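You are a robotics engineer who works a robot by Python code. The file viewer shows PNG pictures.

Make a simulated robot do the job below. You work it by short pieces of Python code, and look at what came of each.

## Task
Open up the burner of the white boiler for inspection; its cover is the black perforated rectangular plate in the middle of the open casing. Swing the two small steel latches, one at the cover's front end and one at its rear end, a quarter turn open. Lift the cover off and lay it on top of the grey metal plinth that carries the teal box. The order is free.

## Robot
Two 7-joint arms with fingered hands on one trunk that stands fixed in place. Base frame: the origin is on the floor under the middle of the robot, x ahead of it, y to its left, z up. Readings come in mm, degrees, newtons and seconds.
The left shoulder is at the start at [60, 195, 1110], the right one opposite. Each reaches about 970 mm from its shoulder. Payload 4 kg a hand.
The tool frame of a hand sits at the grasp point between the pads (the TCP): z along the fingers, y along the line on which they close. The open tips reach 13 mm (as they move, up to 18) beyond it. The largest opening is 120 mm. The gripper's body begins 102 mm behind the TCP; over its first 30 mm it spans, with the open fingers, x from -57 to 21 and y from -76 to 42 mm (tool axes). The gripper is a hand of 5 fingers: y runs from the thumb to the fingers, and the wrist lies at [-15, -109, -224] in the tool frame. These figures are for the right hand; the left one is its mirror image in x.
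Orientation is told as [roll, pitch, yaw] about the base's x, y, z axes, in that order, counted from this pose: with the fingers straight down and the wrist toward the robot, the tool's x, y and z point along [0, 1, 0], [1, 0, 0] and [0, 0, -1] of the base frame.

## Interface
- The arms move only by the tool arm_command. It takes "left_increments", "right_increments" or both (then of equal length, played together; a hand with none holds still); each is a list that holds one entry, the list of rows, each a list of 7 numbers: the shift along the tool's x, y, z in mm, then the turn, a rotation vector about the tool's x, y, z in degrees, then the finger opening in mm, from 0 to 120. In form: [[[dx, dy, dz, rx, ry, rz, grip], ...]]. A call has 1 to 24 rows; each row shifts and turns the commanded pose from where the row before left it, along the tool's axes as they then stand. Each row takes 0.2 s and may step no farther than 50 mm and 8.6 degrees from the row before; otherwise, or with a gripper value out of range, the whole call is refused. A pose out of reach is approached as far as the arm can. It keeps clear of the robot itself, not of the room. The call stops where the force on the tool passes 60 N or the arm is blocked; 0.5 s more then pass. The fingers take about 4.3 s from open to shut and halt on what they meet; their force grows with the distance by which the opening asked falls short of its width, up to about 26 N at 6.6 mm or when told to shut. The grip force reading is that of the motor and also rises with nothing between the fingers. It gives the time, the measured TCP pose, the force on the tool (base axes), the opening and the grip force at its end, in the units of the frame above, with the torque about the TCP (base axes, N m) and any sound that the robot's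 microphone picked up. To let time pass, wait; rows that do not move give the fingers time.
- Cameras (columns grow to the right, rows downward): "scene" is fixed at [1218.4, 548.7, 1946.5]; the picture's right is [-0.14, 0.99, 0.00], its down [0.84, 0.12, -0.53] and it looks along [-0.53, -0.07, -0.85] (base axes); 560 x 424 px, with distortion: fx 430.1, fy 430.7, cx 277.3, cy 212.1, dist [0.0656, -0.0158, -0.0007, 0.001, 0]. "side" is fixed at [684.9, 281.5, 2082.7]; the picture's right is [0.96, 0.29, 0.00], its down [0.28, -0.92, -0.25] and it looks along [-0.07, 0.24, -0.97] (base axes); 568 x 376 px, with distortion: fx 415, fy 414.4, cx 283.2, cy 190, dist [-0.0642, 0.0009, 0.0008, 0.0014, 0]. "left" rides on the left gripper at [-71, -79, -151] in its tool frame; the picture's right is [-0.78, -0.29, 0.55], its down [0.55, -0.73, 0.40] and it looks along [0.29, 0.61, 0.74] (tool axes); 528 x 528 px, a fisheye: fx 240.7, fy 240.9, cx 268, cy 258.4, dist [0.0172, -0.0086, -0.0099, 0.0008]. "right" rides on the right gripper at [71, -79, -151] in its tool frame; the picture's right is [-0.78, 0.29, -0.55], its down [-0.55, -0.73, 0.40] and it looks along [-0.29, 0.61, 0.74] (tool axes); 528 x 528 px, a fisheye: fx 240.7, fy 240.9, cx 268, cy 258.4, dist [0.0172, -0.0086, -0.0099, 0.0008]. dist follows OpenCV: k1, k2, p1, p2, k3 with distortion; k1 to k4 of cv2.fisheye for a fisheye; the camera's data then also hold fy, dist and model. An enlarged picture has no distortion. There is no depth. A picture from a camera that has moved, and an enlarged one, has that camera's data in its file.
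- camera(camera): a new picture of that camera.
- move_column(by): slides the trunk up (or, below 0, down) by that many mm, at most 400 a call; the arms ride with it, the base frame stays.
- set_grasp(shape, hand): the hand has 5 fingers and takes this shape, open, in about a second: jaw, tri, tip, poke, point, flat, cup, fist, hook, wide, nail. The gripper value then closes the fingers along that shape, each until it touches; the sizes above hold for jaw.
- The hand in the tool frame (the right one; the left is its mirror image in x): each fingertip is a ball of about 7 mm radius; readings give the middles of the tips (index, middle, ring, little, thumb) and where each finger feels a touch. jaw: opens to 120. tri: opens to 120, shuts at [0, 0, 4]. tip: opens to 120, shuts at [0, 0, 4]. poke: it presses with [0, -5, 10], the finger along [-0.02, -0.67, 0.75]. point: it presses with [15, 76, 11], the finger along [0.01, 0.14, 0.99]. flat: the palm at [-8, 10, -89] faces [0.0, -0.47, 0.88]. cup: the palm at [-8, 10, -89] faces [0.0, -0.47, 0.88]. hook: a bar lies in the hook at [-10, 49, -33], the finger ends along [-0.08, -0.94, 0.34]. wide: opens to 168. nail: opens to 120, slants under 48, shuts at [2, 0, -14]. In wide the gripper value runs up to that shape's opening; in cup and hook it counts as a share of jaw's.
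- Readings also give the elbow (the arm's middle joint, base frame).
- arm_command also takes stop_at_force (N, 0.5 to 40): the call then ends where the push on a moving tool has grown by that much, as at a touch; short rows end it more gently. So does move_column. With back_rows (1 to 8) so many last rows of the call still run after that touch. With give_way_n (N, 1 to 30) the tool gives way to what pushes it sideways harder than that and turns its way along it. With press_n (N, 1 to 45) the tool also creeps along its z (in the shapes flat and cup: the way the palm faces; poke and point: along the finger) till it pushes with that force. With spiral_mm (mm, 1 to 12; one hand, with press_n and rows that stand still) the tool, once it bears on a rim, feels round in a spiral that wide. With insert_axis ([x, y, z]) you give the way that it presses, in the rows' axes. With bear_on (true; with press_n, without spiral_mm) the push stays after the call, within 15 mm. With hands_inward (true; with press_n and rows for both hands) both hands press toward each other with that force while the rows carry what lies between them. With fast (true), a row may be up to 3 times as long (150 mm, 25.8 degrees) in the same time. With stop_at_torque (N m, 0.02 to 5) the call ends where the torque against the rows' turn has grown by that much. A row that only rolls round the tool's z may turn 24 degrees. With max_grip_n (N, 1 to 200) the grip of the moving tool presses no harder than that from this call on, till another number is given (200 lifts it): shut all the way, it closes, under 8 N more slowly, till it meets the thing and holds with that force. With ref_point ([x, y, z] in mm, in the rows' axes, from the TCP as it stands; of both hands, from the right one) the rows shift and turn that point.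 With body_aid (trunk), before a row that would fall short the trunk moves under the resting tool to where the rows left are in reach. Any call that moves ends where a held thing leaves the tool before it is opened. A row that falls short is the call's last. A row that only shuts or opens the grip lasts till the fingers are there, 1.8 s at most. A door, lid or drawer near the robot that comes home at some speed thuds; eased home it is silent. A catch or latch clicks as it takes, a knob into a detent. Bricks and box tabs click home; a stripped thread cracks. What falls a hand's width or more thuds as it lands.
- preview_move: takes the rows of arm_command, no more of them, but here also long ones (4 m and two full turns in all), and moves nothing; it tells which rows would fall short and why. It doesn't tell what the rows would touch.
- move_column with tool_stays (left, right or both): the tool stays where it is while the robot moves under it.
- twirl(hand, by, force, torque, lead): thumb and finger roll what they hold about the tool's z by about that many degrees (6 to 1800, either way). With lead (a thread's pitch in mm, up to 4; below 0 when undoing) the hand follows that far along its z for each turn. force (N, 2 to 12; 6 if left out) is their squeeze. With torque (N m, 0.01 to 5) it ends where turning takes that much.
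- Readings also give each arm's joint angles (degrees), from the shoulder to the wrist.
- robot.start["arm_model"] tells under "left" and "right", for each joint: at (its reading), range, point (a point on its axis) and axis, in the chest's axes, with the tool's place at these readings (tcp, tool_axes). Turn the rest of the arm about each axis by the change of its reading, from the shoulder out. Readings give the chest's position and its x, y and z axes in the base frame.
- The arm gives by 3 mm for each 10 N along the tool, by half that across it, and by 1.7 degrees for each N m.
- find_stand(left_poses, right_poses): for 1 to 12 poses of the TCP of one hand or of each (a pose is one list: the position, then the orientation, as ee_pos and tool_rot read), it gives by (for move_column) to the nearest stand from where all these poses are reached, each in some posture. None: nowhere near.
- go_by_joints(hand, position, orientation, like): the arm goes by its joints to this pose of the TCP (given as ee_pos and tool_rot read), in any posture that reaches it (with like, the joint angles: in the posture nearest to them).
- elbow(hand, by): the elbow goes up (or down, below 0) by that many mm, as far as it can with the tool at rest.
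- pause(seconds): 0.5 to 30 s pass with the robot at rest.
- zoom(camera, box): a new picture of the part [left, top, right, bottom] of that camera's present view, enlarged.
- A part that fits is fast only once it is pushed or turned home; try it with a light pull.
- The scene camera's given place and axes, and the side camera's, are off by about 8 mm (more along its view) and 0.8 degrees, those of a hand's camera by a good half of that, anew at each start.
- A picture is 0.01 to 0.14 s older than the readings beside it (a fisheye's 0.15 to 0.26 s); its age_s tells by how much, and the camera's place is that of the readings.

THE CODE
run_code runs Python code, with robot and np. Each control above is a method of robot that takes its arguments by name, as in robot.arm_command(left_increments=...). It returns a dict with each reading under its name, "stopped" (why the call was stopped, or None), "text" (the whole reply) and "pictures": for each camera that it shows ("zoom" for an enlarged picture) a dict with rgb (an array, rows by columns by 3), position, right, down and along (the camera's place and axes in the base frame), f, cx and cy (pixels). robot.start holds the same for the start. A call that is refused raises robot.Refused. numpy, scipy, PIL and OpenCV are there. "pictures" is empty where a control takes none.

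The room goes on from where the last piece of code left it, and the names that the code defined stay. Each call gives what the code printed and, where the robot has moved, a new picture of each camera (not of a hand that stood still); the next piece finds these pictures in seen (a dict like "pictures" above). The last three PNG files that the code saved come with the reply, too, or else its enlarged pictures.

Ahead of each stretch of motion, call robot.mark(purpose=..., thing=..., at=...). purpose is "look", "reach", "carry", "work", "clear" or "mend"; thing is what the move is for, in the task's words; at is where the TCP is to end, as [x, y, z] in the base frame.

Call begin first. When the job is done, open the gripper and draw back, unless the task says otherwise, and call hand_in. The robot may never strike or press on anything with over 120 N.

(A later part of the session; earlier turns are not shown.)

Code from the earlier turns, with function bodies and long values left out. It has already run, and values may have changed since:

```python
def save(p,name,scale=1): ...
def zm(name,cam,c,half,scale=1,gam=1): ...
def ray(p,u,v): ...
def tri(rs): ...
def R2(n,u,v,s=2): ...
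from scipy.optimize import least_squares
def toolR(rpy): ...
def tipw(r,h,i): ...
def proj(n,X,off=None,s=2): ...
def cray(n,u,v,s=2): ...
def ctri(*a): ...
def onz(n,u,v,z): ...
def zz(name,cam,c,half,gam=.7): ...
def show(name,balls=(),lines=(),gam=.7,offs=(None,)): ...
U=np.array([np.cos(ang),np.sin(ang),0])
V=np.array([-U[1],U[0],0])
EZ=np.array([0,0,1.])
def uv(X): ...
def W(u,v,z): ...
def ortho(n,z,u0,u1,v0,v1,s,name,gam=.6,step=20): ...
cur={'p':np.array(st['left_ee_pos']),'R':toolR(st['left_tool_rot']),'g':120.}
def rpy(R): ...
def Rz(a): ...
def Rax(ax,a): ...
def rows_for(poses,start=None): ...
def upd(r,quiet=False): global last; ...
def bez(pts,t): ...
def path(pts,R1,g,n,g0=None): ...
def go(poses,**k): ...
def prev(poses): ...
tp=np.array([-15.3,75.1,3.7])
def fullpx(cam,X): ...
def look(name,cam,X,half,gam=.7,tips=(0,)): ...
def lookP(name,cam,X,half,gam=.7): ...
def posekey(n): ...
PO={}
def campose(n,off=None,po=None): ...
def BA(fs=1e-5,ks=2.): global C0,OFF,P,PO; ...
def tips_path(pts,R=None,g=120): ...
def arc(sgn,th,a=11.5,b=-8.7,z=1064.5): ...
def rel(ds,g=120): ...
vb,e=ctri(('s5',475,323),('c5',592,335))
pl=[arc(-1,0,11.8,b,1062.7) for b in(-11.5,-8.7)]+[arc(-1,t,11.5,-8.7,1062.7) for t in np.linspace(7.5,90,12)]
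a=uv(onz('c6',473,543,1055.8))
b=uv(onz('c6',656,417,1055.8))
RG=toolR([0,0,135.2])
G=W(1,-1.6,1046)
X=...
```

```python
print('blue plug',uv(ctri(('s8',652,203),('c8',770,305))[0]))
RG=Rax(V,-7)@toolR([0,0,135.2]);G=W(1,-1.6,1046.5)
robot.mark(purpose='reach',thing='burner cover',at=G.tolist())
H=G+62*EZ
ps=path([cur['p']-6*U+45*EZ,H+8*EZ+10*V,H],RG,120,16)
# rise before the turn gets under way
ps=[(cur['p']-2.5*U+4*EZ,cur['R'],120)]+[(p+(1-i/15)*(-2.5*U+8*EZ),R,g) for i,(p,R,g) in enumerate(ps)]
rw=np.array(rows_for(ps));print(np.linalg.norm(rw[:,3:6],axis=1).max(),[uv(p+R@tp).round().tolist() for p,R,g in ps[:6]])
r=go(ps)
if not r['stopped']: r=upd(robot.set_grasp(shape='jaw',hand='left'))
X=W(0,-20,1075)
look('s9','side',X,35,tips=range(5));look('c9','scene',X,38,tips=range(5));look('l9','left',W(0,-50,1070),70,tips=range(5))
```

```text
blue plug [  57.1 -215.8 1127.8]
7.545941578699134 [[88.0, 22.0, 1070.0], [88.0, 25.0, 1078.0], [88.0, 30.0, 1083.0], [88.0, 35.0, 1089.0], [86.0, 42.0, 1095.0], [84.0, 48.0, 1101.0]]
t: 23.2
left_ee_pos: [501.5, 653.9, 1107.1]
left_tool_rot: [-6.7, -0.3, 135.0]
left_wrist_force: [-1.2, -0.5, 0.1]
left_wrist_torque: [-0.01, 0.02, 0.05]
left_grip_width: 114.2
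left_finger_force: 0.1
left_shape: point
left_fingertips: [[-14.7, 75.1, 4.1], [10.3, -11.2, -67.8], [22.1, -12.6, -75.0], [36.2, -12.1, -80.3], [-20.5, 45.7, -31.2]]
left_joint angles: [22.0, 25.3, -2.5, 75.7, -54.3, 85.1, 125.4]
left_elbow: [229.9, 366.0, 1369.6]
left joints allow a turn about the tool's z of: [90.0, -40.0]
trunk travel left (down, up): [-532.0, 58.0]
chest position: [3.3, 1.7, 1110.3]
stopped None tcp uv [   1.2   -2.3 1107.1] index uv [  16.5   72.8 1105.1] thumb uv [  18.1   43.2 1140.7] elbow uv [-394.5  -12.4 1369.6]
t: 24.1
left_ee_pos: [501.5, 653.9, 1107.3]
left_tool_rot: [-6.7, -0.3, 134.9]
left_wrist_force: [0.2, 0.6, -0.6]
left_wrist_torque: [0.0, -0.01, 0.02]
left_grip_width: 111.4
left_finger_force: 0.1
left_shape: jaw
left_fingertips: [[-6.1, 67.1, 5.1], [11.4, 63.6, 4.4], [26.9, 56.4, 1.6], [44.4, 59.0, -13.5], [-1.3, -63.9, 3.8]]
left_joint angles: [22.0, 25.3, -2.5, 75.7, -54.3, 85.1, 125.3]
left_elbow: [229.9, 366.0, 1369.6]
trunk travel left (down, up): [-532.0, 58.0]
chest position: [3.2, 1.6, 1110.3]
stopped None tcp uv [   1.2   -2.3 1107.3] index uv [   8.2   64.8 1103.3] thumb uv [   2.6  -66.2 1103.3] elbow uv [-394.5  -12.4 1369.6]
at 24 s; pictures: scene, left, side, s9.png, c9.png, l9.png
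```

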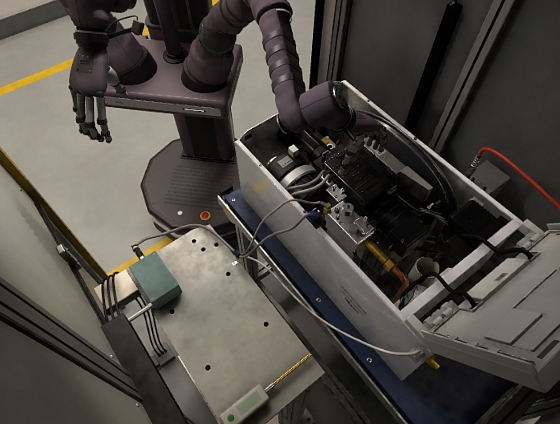

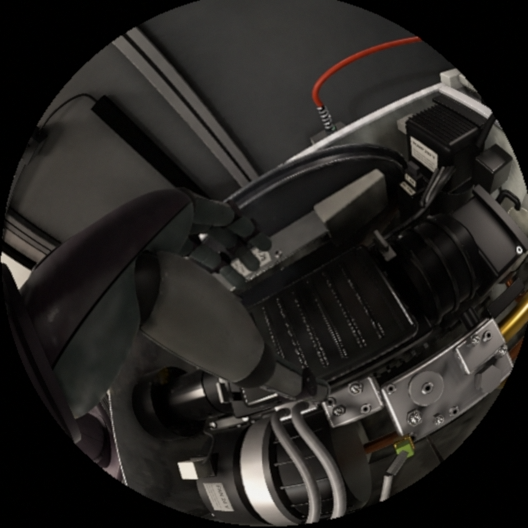

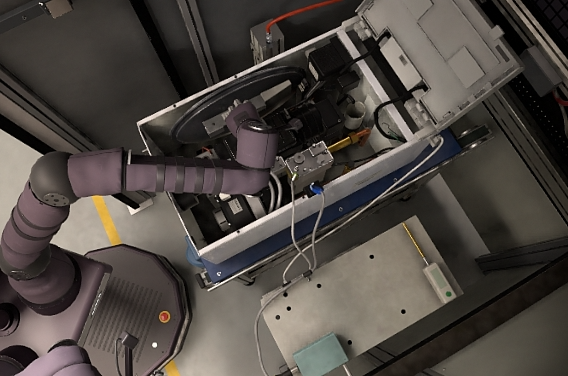

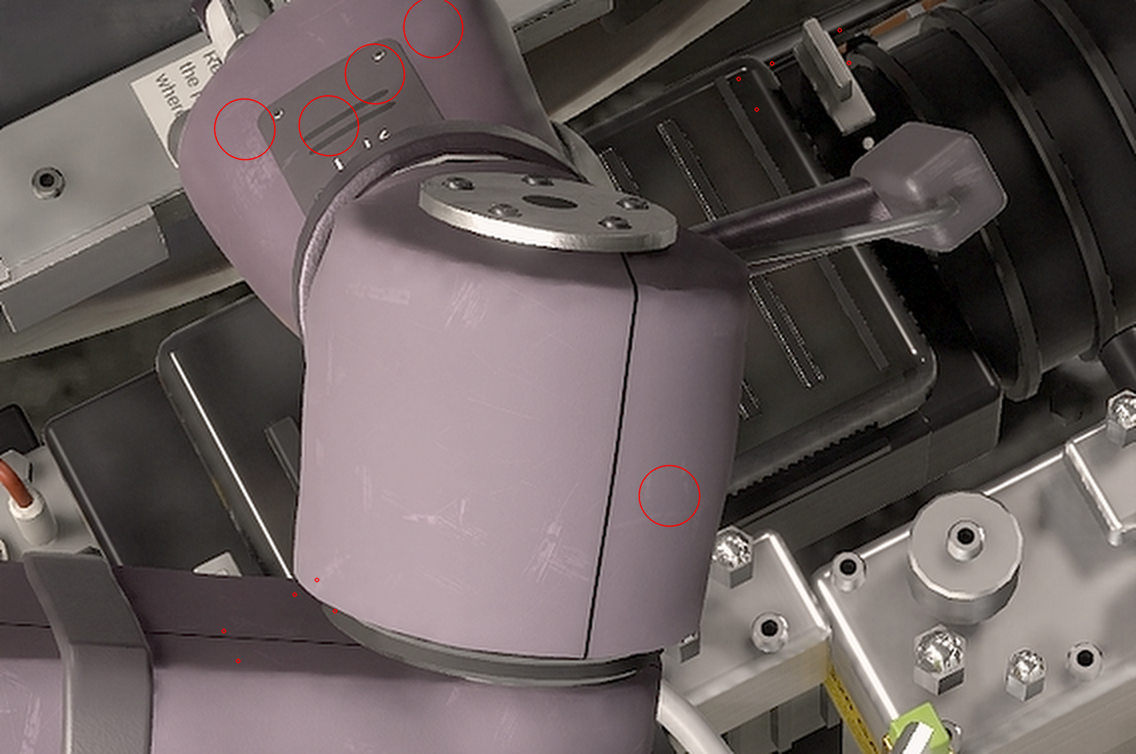

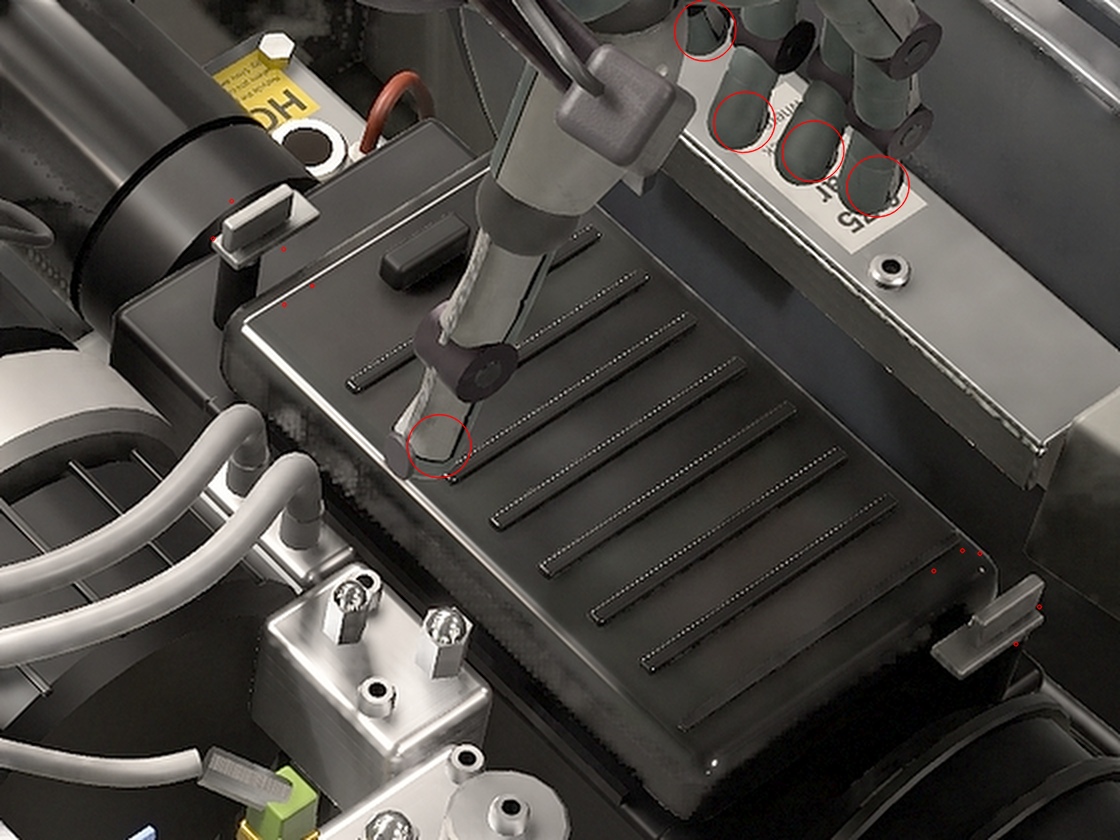

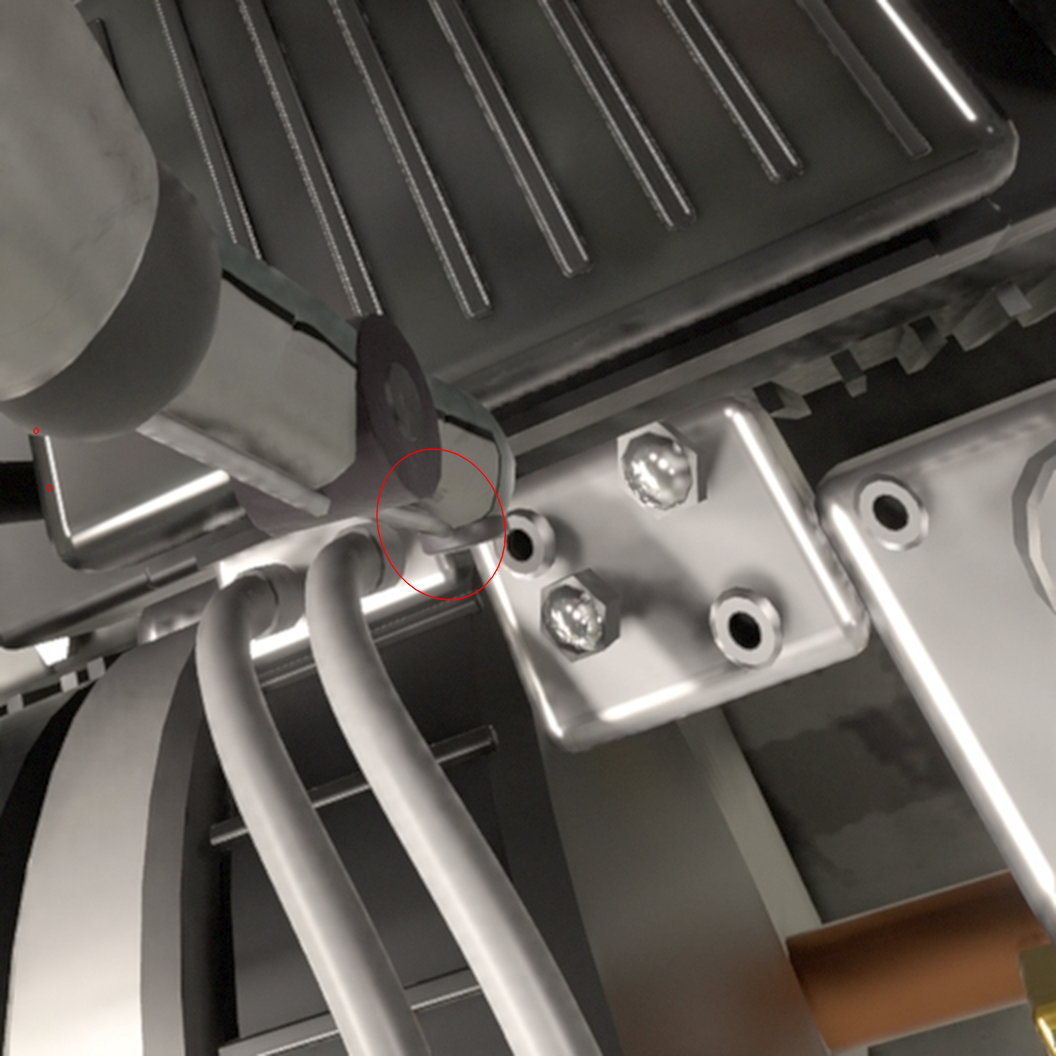

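```python
r=go(path([G+22*EZ],RG,107,7))
X=W(0,-10,1055)
look('c10','scene',X,32,tips=range(5));look('l10a','left',W(0,-55,1055),50,tips=range(5));look('l10b','left',W(-5,50,1055),50,tips=range(5),gam=.5)
print([uv(tipw(r,'left',i)) for i in range(5)])
```

```text
t: 26.0
left_ee_pos: [500.6, 655.2, 1068.9]
left_tool_rot: [-6.9, -0.1, 135.5]
left_wrist_force: [0.4, 0.5, -0.5]
left_wrist_torque: [0.0, -0.02, -0.01]
left_grip_width: 104.4
left_finger_force: 0.1
left_shape: jaw
left_fingertips: [[-6.8, 60.4, 4.9], [11.4, 61.8, 4.7], [26.0, 60.9, 0.4], [42.2, 61.1, -14.5], [-0.1, -61.1, 2.7]]
left_joint angles: [22.6, 26.3, -3.6, 79.7, -54.3, 80.7, 129.0]
left_elbow: [233.9, 367.4, 1368.5]
left joints allow a turn about the tool's z of: [90.0, -50.0]
trunk travel left (down, up): [-532.0, 58.0]
chest position: [3.3, 1.7, 1110.3]
stopped None tcp uv [   1.5   -0.7 1068.9] index uv [   8.5   59.7 1065. ] thumb uv [   2.2  -61.8 1066.1] elbow uv [-390.7  -14.3 1368.5]
[array([   8.5,   59.7, 1065. ]), array([  -9.6,   61. , 1063. ]), array([ -24.6,   60. , 1065.5]), array([ -42.5,   60.1, 1078.3]), array([   2.2,  -61.8, 1066.1])]
at 26 s; pictures: scene, left, side, c10.png, l10a.png, l10b.png
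```

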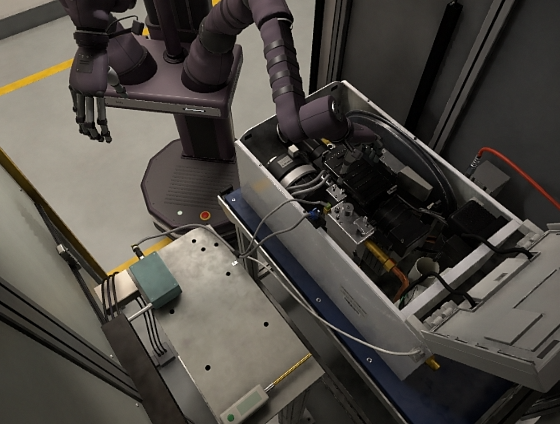

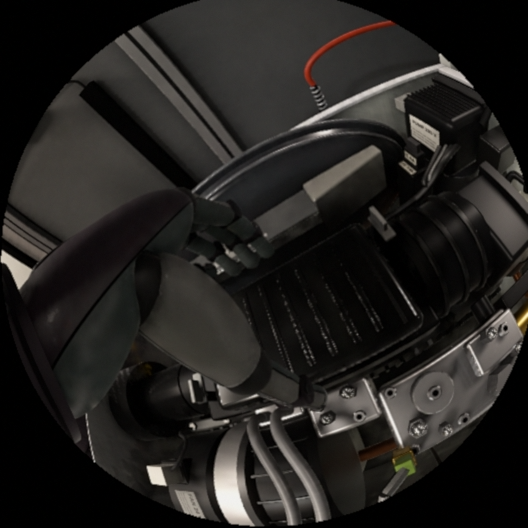

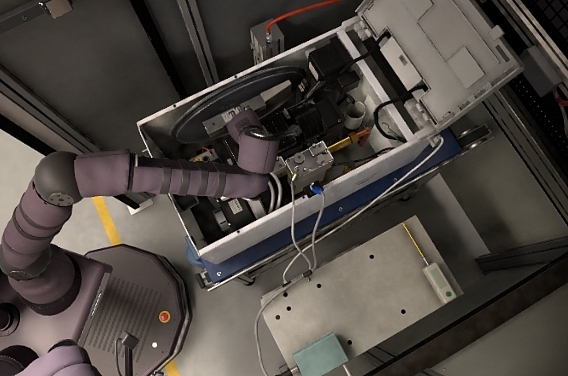

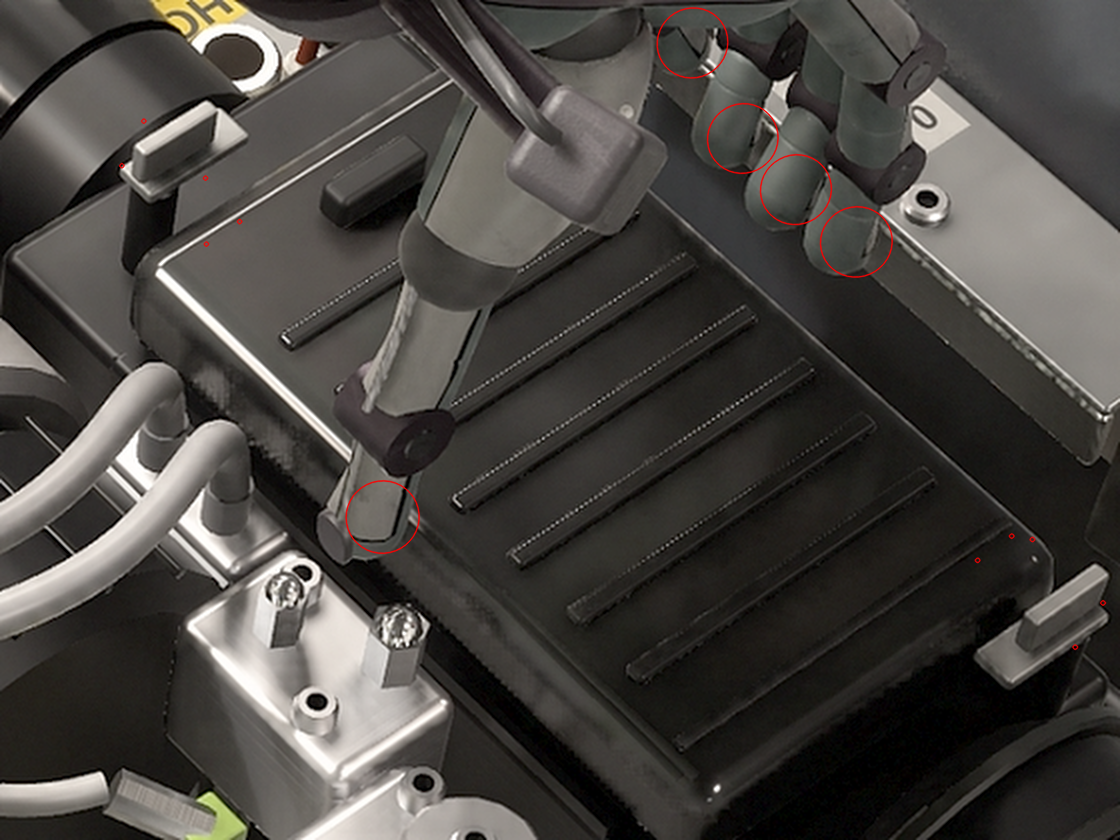

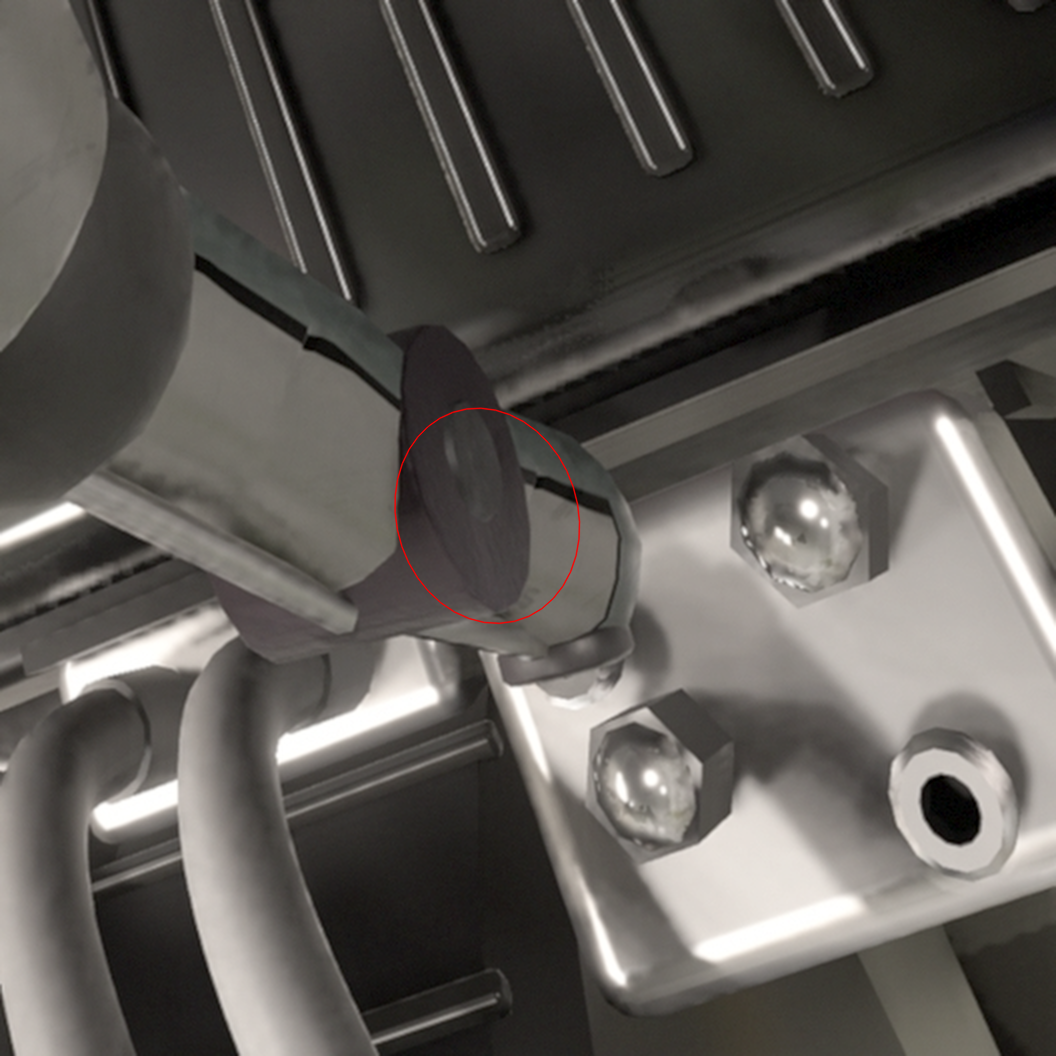

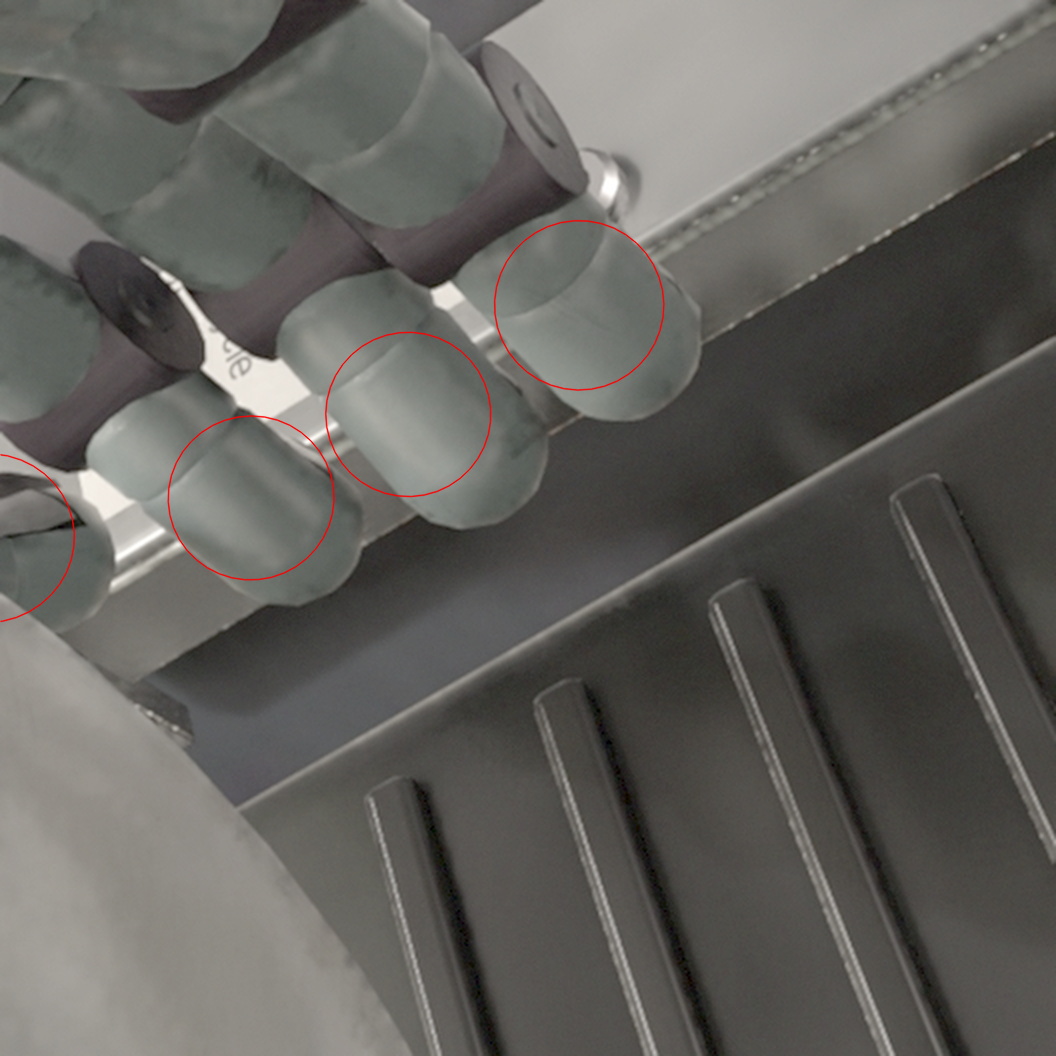

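```python
print(proj('l10a',P['vs2']),(950,808))
zr=P['rib1 R'][2]
for o in [('l10a',497,243),('l10a',667,166),('l10b',915,487),('l10b',730,590),('l10b',390,787),('c10',517,557),('c10',750,310)]: print(o,uv(onz(*o,zr)))
print('vs2',uv(onz('l10a',950,808,P['vs2'][2])),uv(P['vs2']))
for nm,a,b in[('thumb',('c10',370,528),('l10a',548,545)),('index',('c10',838,241),('l10b',620,340)),('mid',('c10',779,197),('l10b',468,448))]:
    X,e=ctri(a,b);print(nm,uv(X),e)
print('cover right low edge',uv(onz('l10a',800,288,1033)),'block edge',uv(onz('l10a',690,478,1038)),'left top edge',uv(onz('l10b',700,538,1051.5)))
```

```text
[886.1 821.9] (950, 808)
('l10a', 497, 243) [   8.1  -43.  1054.5]
('l10a', 667, 166) [  24.7  -43.1 1054.5]
('l10b', 915, 487) [  25.7   34.4 1054.5]
('l10b', 730, 590) [   8.7   34.7 1054.5]
('l10b', 390, 787) [ -24.5   34.5 1054.5]
('c10', 517, 557) [  20.1  -40.8 1054.5]
('c10', 750, 310) [   3.3   37.9 1054.5]
vs2 [  21.5  -88.9 1043.2] [  16.5  -88.4 1043.2]
thumb [   4.7  -65.7 1066.8] [1.5 1.5]
index [  12.5   47.2 1075.7] [1.7 1.7]
mid [  -1.9   45.2 1076.5] [1.9 1.9]
cover right low edge [  27.7  -53.1 1033. ] block edge [  12.1  -63.5 1038. ] left top edge [   7.2   42.6 1051.5]
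at 26 s; pictures: none, as the robot has not moved
```

```python
def pnp(obs):
    k=posekey(obs[0][1]);PO[k]=np.zeros(6)
    def f(x):
        PO[k]=x
        return np.concatenate([(proj(n,X)-[u,v])/4 for X,n,u,v in obs]+[x/[3,3,3,.4,.4,.4]])
    s=least_squares(f,np.zeros(6));PO[k]=s.x;print(s.x,s.fun)
r1u=uv(P['rib1 R']);r7u=uv(P['rib6 L']);du=(r7u[0]-r1u[0])/6;print(r1u,r7u)
rib=lambda k,side:W(r1u[0]+du*k,r1u[1] if side<0 else r7u[1],zr)
pnp([(rib(3,-1),'l10a',497,243),(rib(4,-1),'l10a',667,166),(rib(4,1),'l10b',915,487),(rib(3,1),'l10b',730,590),(rib(1,1),'l10b',390,787),(P['vs2'],'l10a',950,808)])
for nm,a,b in[('thumb',('c10',370,528),('l10a',548,545)),('index',('c10',838,241),('l10b',620,340)),('mid',('c10',779,197),('l10b',468,448))]:
    X,e=ctri(a,b);print(nm,uv(X),e,uv(onz(*a,1063)),uv(onz(*b,1063)))
print('cover right low edge',uv(onz('l10a',800,288,1033)),'block edge',uv(onz('l10a',690,478,1038)),'left top edge',uv(onz('l10b',700,538,1051.5)),'stud',uv(onz('l10a',730,510,1052)),uv(onz('l10a',780,437,1052)))
```

```text
[ -47.9  -40.8 1054.5] [  54.7   37.1 1054.7]
[-4.8 -1.8 -0.1 -0.6 -0.2 -0. ] [ 0.3 -1.9  0.5 -1.9 -0.1  0.4  0.5  0.7 -0.8  0.7 -0.5  1.6 -1.6 -0.6
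 -0.  -1.6 -0.5 -0. ]
thumb [   0.6  -63.7 1062.7] [0.6 0.6] [   1.3  -63.8 1063. ] [   0.   -63.8 1063. ]
index [   4.5   59.6 1061.7] [0.3 0.3] [   5.3   58.3 1063. ] [   4.7   58.9 1063. ]
mid [ -12.2   59.8 1059.5] [0.4 0.4] [ -10.1   56.9 1063. ] [ -11.2   57.4 1063. ]
cover right low edge [  23.   -51.7 1033. ] block edge [   7.2  -62.3 1038. ] left top edge [   1.7   45.4 1051.5] stud [  12.3  -65.9 1052. ] [  18.6  -62.6 1052. ]
at 26 s; pictures: none, as the robot has not moved
```

```python
r=go(rel([(0.5*U+1.5*V)*min(1,2*s)-19*s*EZ for s in(.15,.32,.5,.66,.8,.91,1)],103),stop_at_force=3)
X=W(0,-10,1050)
look('c11','scene',X,32,tips=range(5));look('l11a','left',W(0,-55,1045),50,tips=range(5));look('l11b','left',W(-5,50,1045),50,tips=range(5),gam=.5)
print([uv(tipw(r,'left',i)) for i in range(5)])
```

```text
t: 27.9
left_ee_pos: [500.0, 655.5, 1049.6]
left_tool_rot: [-7.0, 0.2, 135.5]
left_wrist_force: [0.4, -1.5, 2.9]
left_wrist_torque: [-0.14, -0.15, -0.03]
left_grip_width: 101.5
left_finger_force: 0.0
left_shape: jaw
left_fingertips: [[-5.9, 58.4, 5.2], [11.1, 59.2, 5.0], [27.4, 58.9, 0.4], [41.7, 59.1, -12.3], [-0.1, -59.7, 2.5]]
left_touch: [-, -, -, -, [2.9, -63.6, 8.0]]
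left_joint angles: [23.1, 27.0, -4.1, 81.4, -54.4, 78.4, 130.5]
left_elbow: [237.9, 371.6, 1363.4]
left joints allow a turn about the tool's z of: [90.0, -50.0]
trunk travel left (down, up): [-532.0, 58.0]
chest position: [3.2, 1.5, 1110.3]
stopped None tcp uv [   1.3   -0.1 1049.6] index uv [   7.4   58.3 1045. ] thumb uv [   2.   -59.8 1047.3] elbow uv [-384.9  -14.2 1363.4]
[array([   7.4,   58.3, 1045. ]), array([  -9.5,   59. , 1043.1]), array([ -26.2,   58.6, 1045.7]), array([ -41.9,   58.8, 1056.5]), array([   2. ,  -59.8, 1047.3])]
at 28 s; pictures: scene, left, side, c11.png, l11a.png, l11b.png
```

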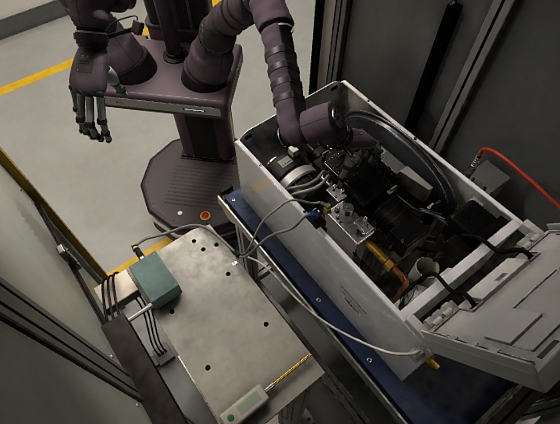

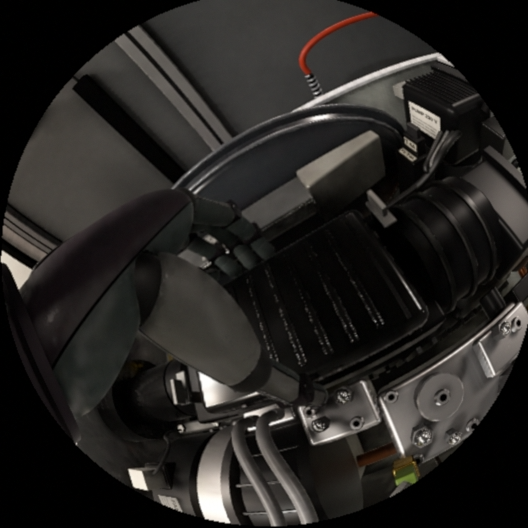

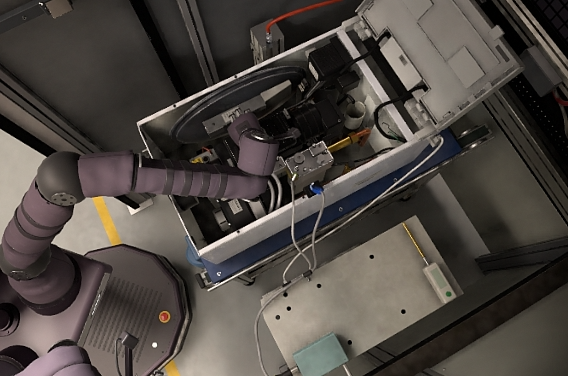

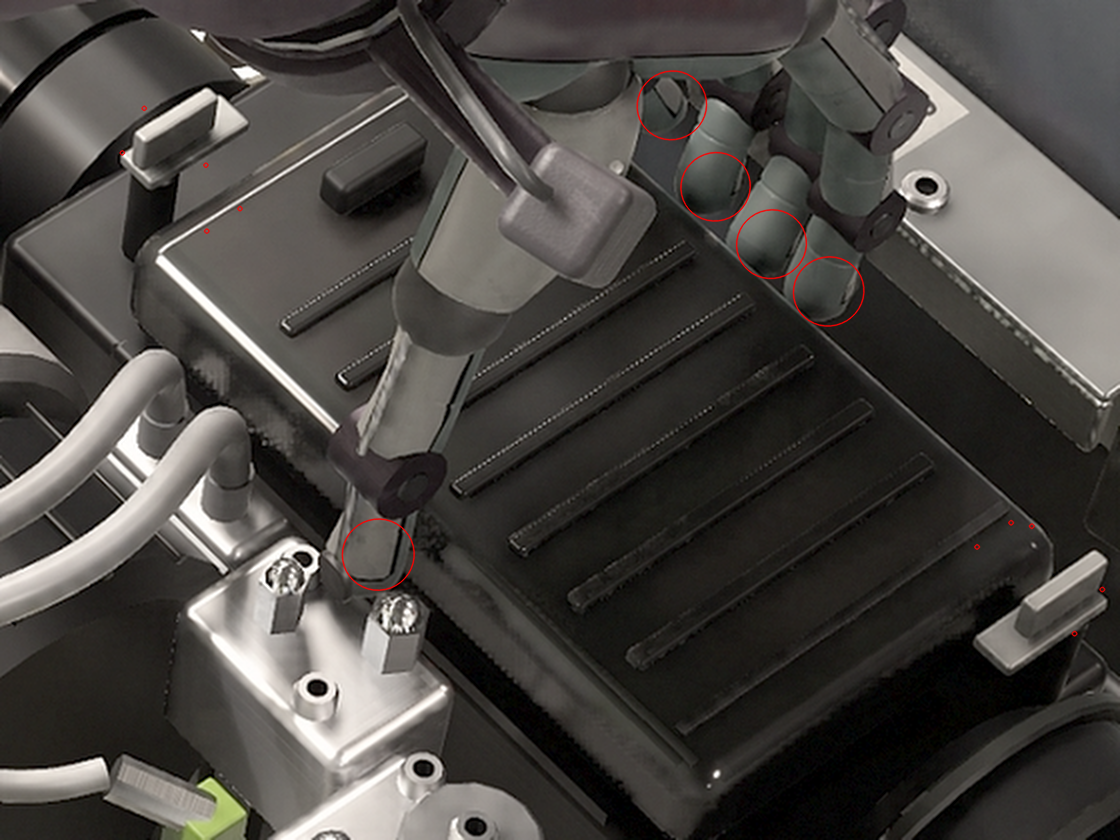

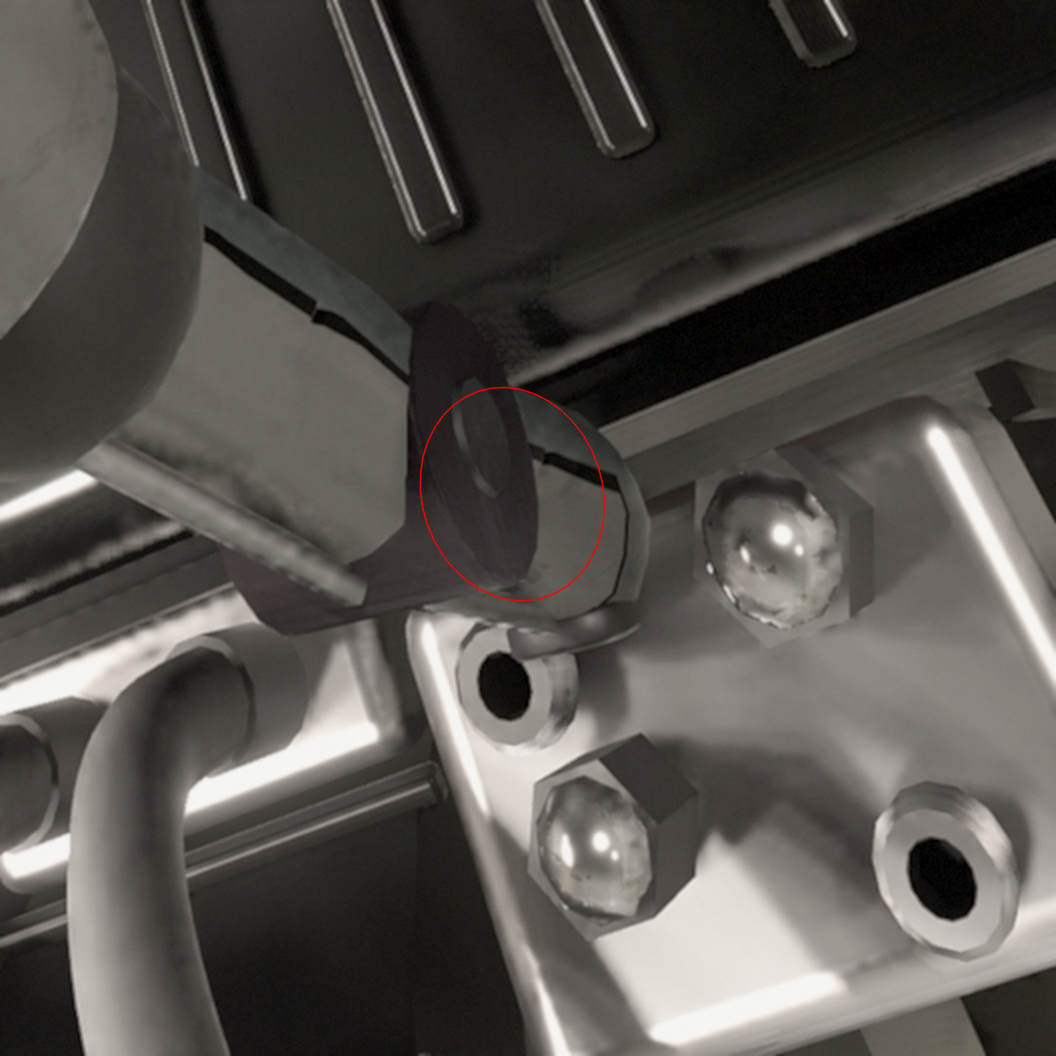

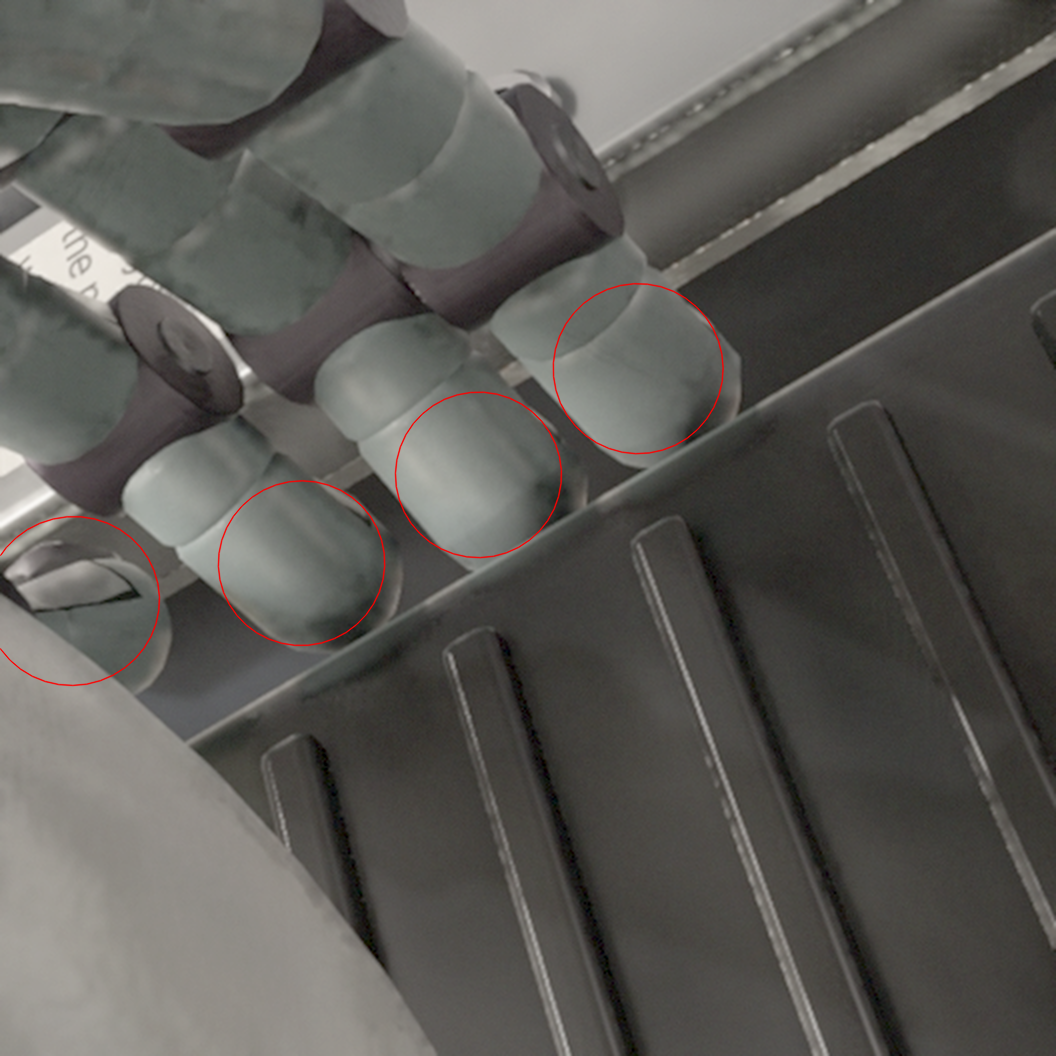

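```python
r=go(rel([np.zeros(3)]*3,86))
look('c12','scene',X,32,tips=range(5));look('l12','left',W(0,-10,1045),110,tips=(),gam=.5)
print([uv(tipw(r,'left',i)) for i in range(5)])
```

```text
t: 29.3
left_ee_pos: [500.2, 654.3, 1049.8]
left_tool_rot: [-7.0, 0.6, 135.3]
left_wrist_force: [1.5, -0.2, 3.1]
left_mean force: [0.79, -0.36, 3.0]
left_wrist_torque: [-0.24, -0.2, -0.12]
left_grip_width: 93.9
left_finger_force: 26.0
left_shape: jaw
left_fingertips: [[-5.6, 52.3, 5.0], [10.1, 54.1, 3.3], [27.0, 54.8, 0.3], [42.3, 51.8, -15.0], [0.0, -55.8, 3.5]]
left_touch: [[-5.6, 48.8, 5.0], [11.3, 48.8, 4.1], [26.9, 49.4, 0.1], [44.0, 49.3, -10.8], [0.7, -54.1, 2.3]]
left_joint angles: [23.2, 26.8, -4.0, 81.4, -54.2, 78.2, 130.2]
left_elbow: [235.8, 370.6, 1364.1]
left joints allow a turn about the tool's z of: [90.0, -50.0]
trunk travel left (down, up): [-532.0, 58.0]
chest position: [3.1, 1.4, 1110.3]
stopped None tcp uv [   0.5   -1.1 1049.8] index uv [   6.6   51.2 1045. ] thumb uv [   1.1  -56.9 1046.9] elbow uv [-387.1  -13.4 1364.1]
[array([   6.6,   51.2, 1045. ]), array([  -9.2,   52.9, 1044.7]), array([ -26.3,   53.6, 1045.6]), array([ -43.4,   50.7, 1059. ]), array([   1.1,  -56.9, 1046.9])]
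at 29 s; pictures: scene, left, side, c12.png, l12.png
```

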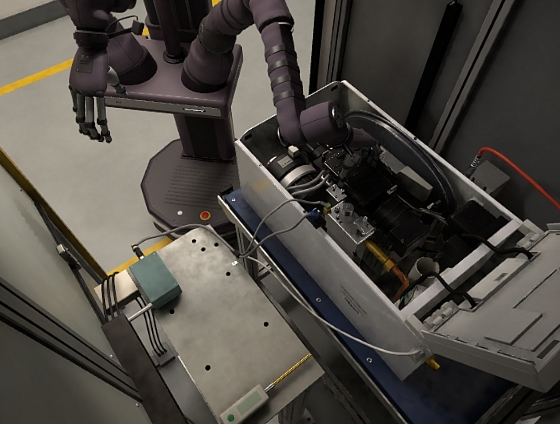

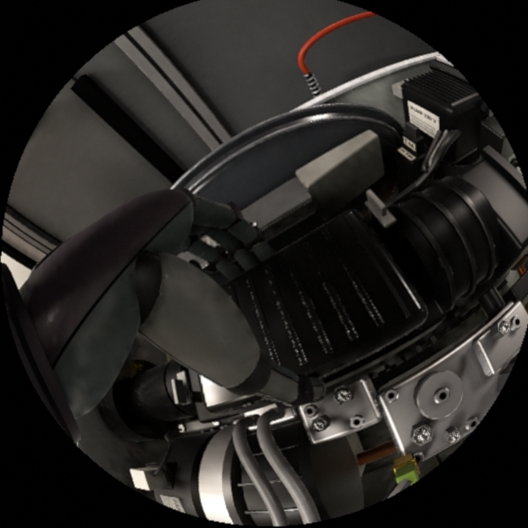

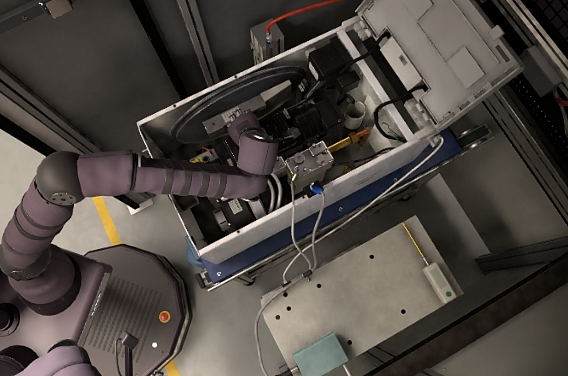

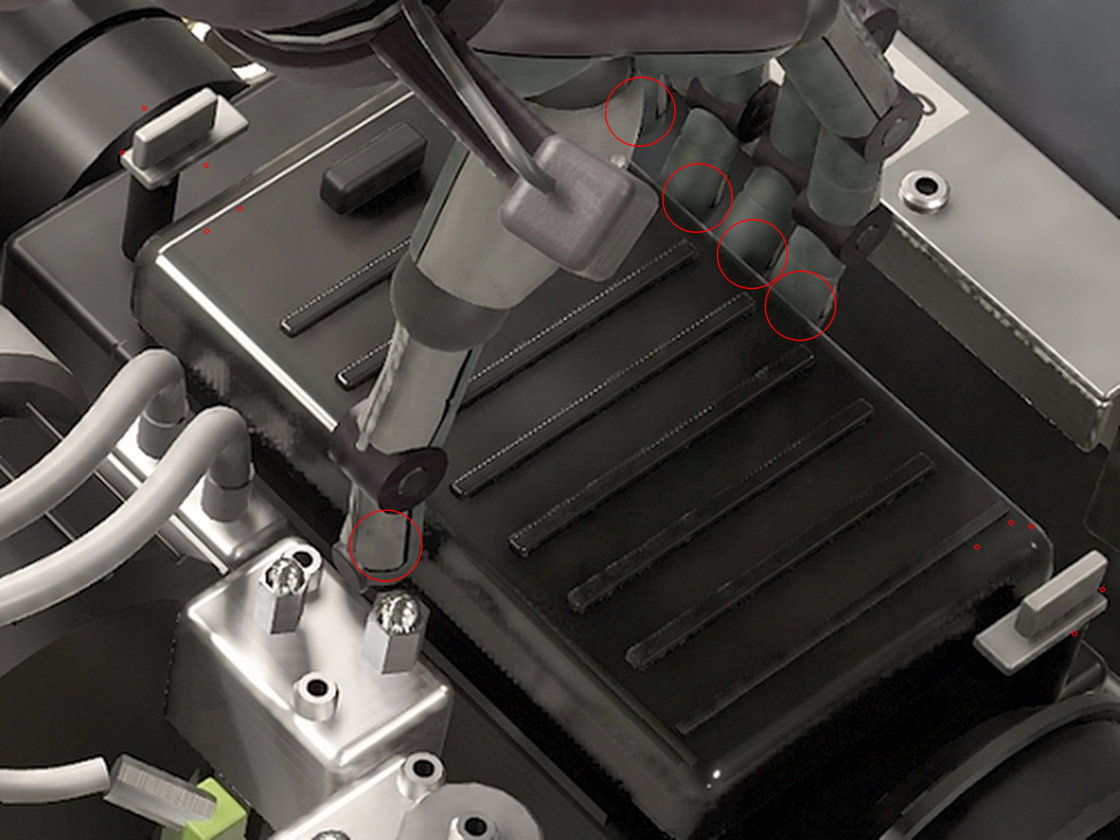

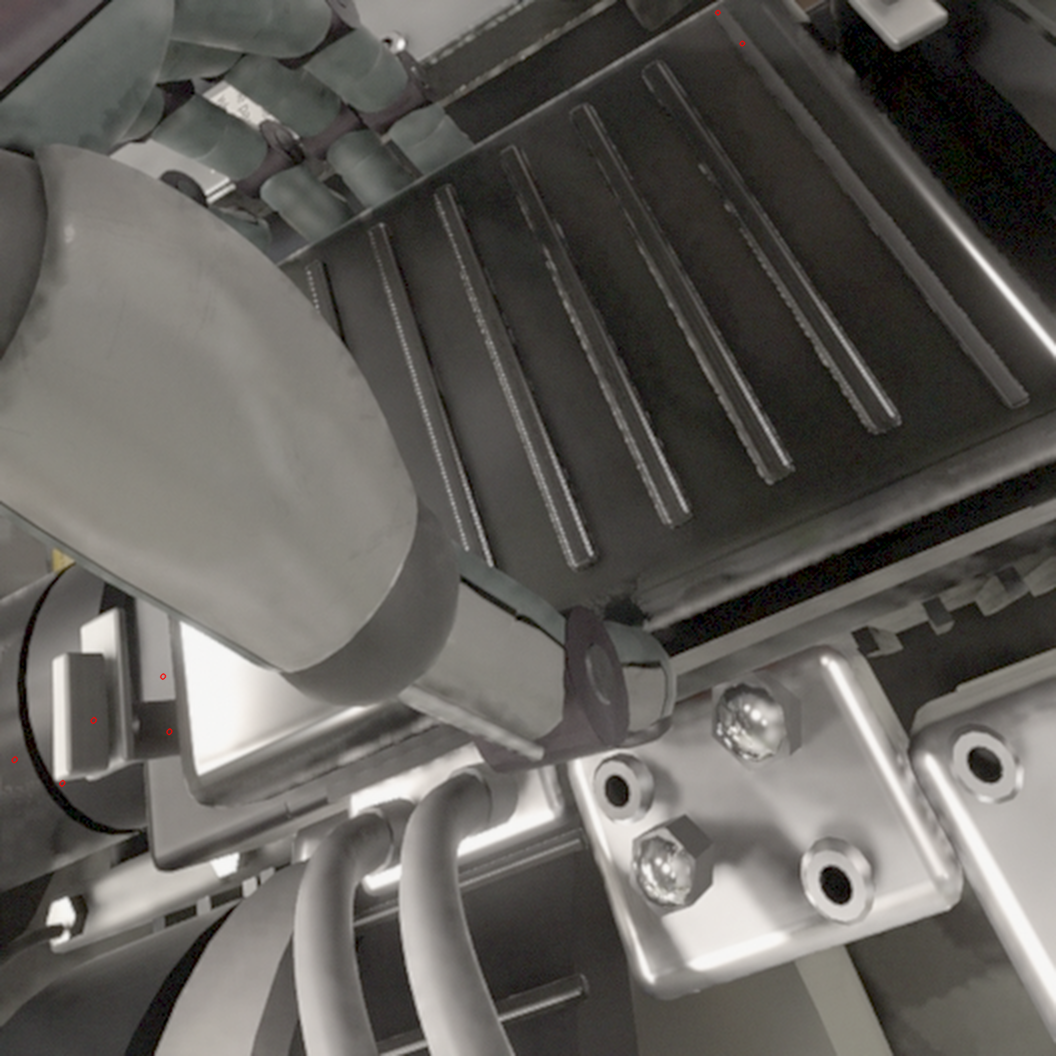

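```python
Gp,GR=cur['p'].copy(),cur['R'].copy()
robot.mark(purpose='carry',thing='burner cover',at=W(20,-478,920).tolist())
r=go(rel([z*EZ for z in(1.5,4,7,11,15,20,25,30,35,40,45,50)],86),stop_at_force=15)
X=W(0,-10,1070)
look('c13','scene',X,42,tips=());look('l13','left',W(0,-10,1095),110,tips=(),gam=.5)
```

```text
t: 32.2
left_ee_pos: [502.0, 655.5, 1099.0]
left_tool_rot: [-7.0, -0.1, 135.4]
left_wrist_force: [-0.7, 0.4, -1.6]
left_wrist_torque: [0.02, -0.04, -0.01]
left_grip_width: 93.5
left_finger_force: 26.6
left_shape: jaw
left_fingertips: [[-5.6, 52.3, 5.0], [10.1, 54.1, 3.3], [28.5, 53.4, -0.7], [42.1, 51.0, -14.4], [-0.9, -55.0, 3.8]]
left_touch: [[-5.1, 48.5, 5.7], [10.7, 49.9, 3.8], [28.1, 48.8, 0.5], [43.0, 48.8, -10.2], [-0.7, -50.7, -0.2]]
left_joint angles: [21.5, 25.4, -4.0, 76.3, -53.6, 83.8, 126.0]
left_elbow: [232.2, 364.8, 1369.2]
left joints allow a turn about the tool's z of: [90.0, -40.0]
trunk travel left (down, up): [-532.0, 58.0]
chest position: [3.3, 1.7, 1110.3]
heard: pop
stopped None tcp uv [   2.7   -1.5 1099. ] index uv [   8.7   50.8 1094.8] thumb uv [   4.2  -56.5 1095.2] elbow uv [-393.7  -14.9 1369.2]
at 32 s; pictures: scene, left, side, c13.png, l13.png
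```

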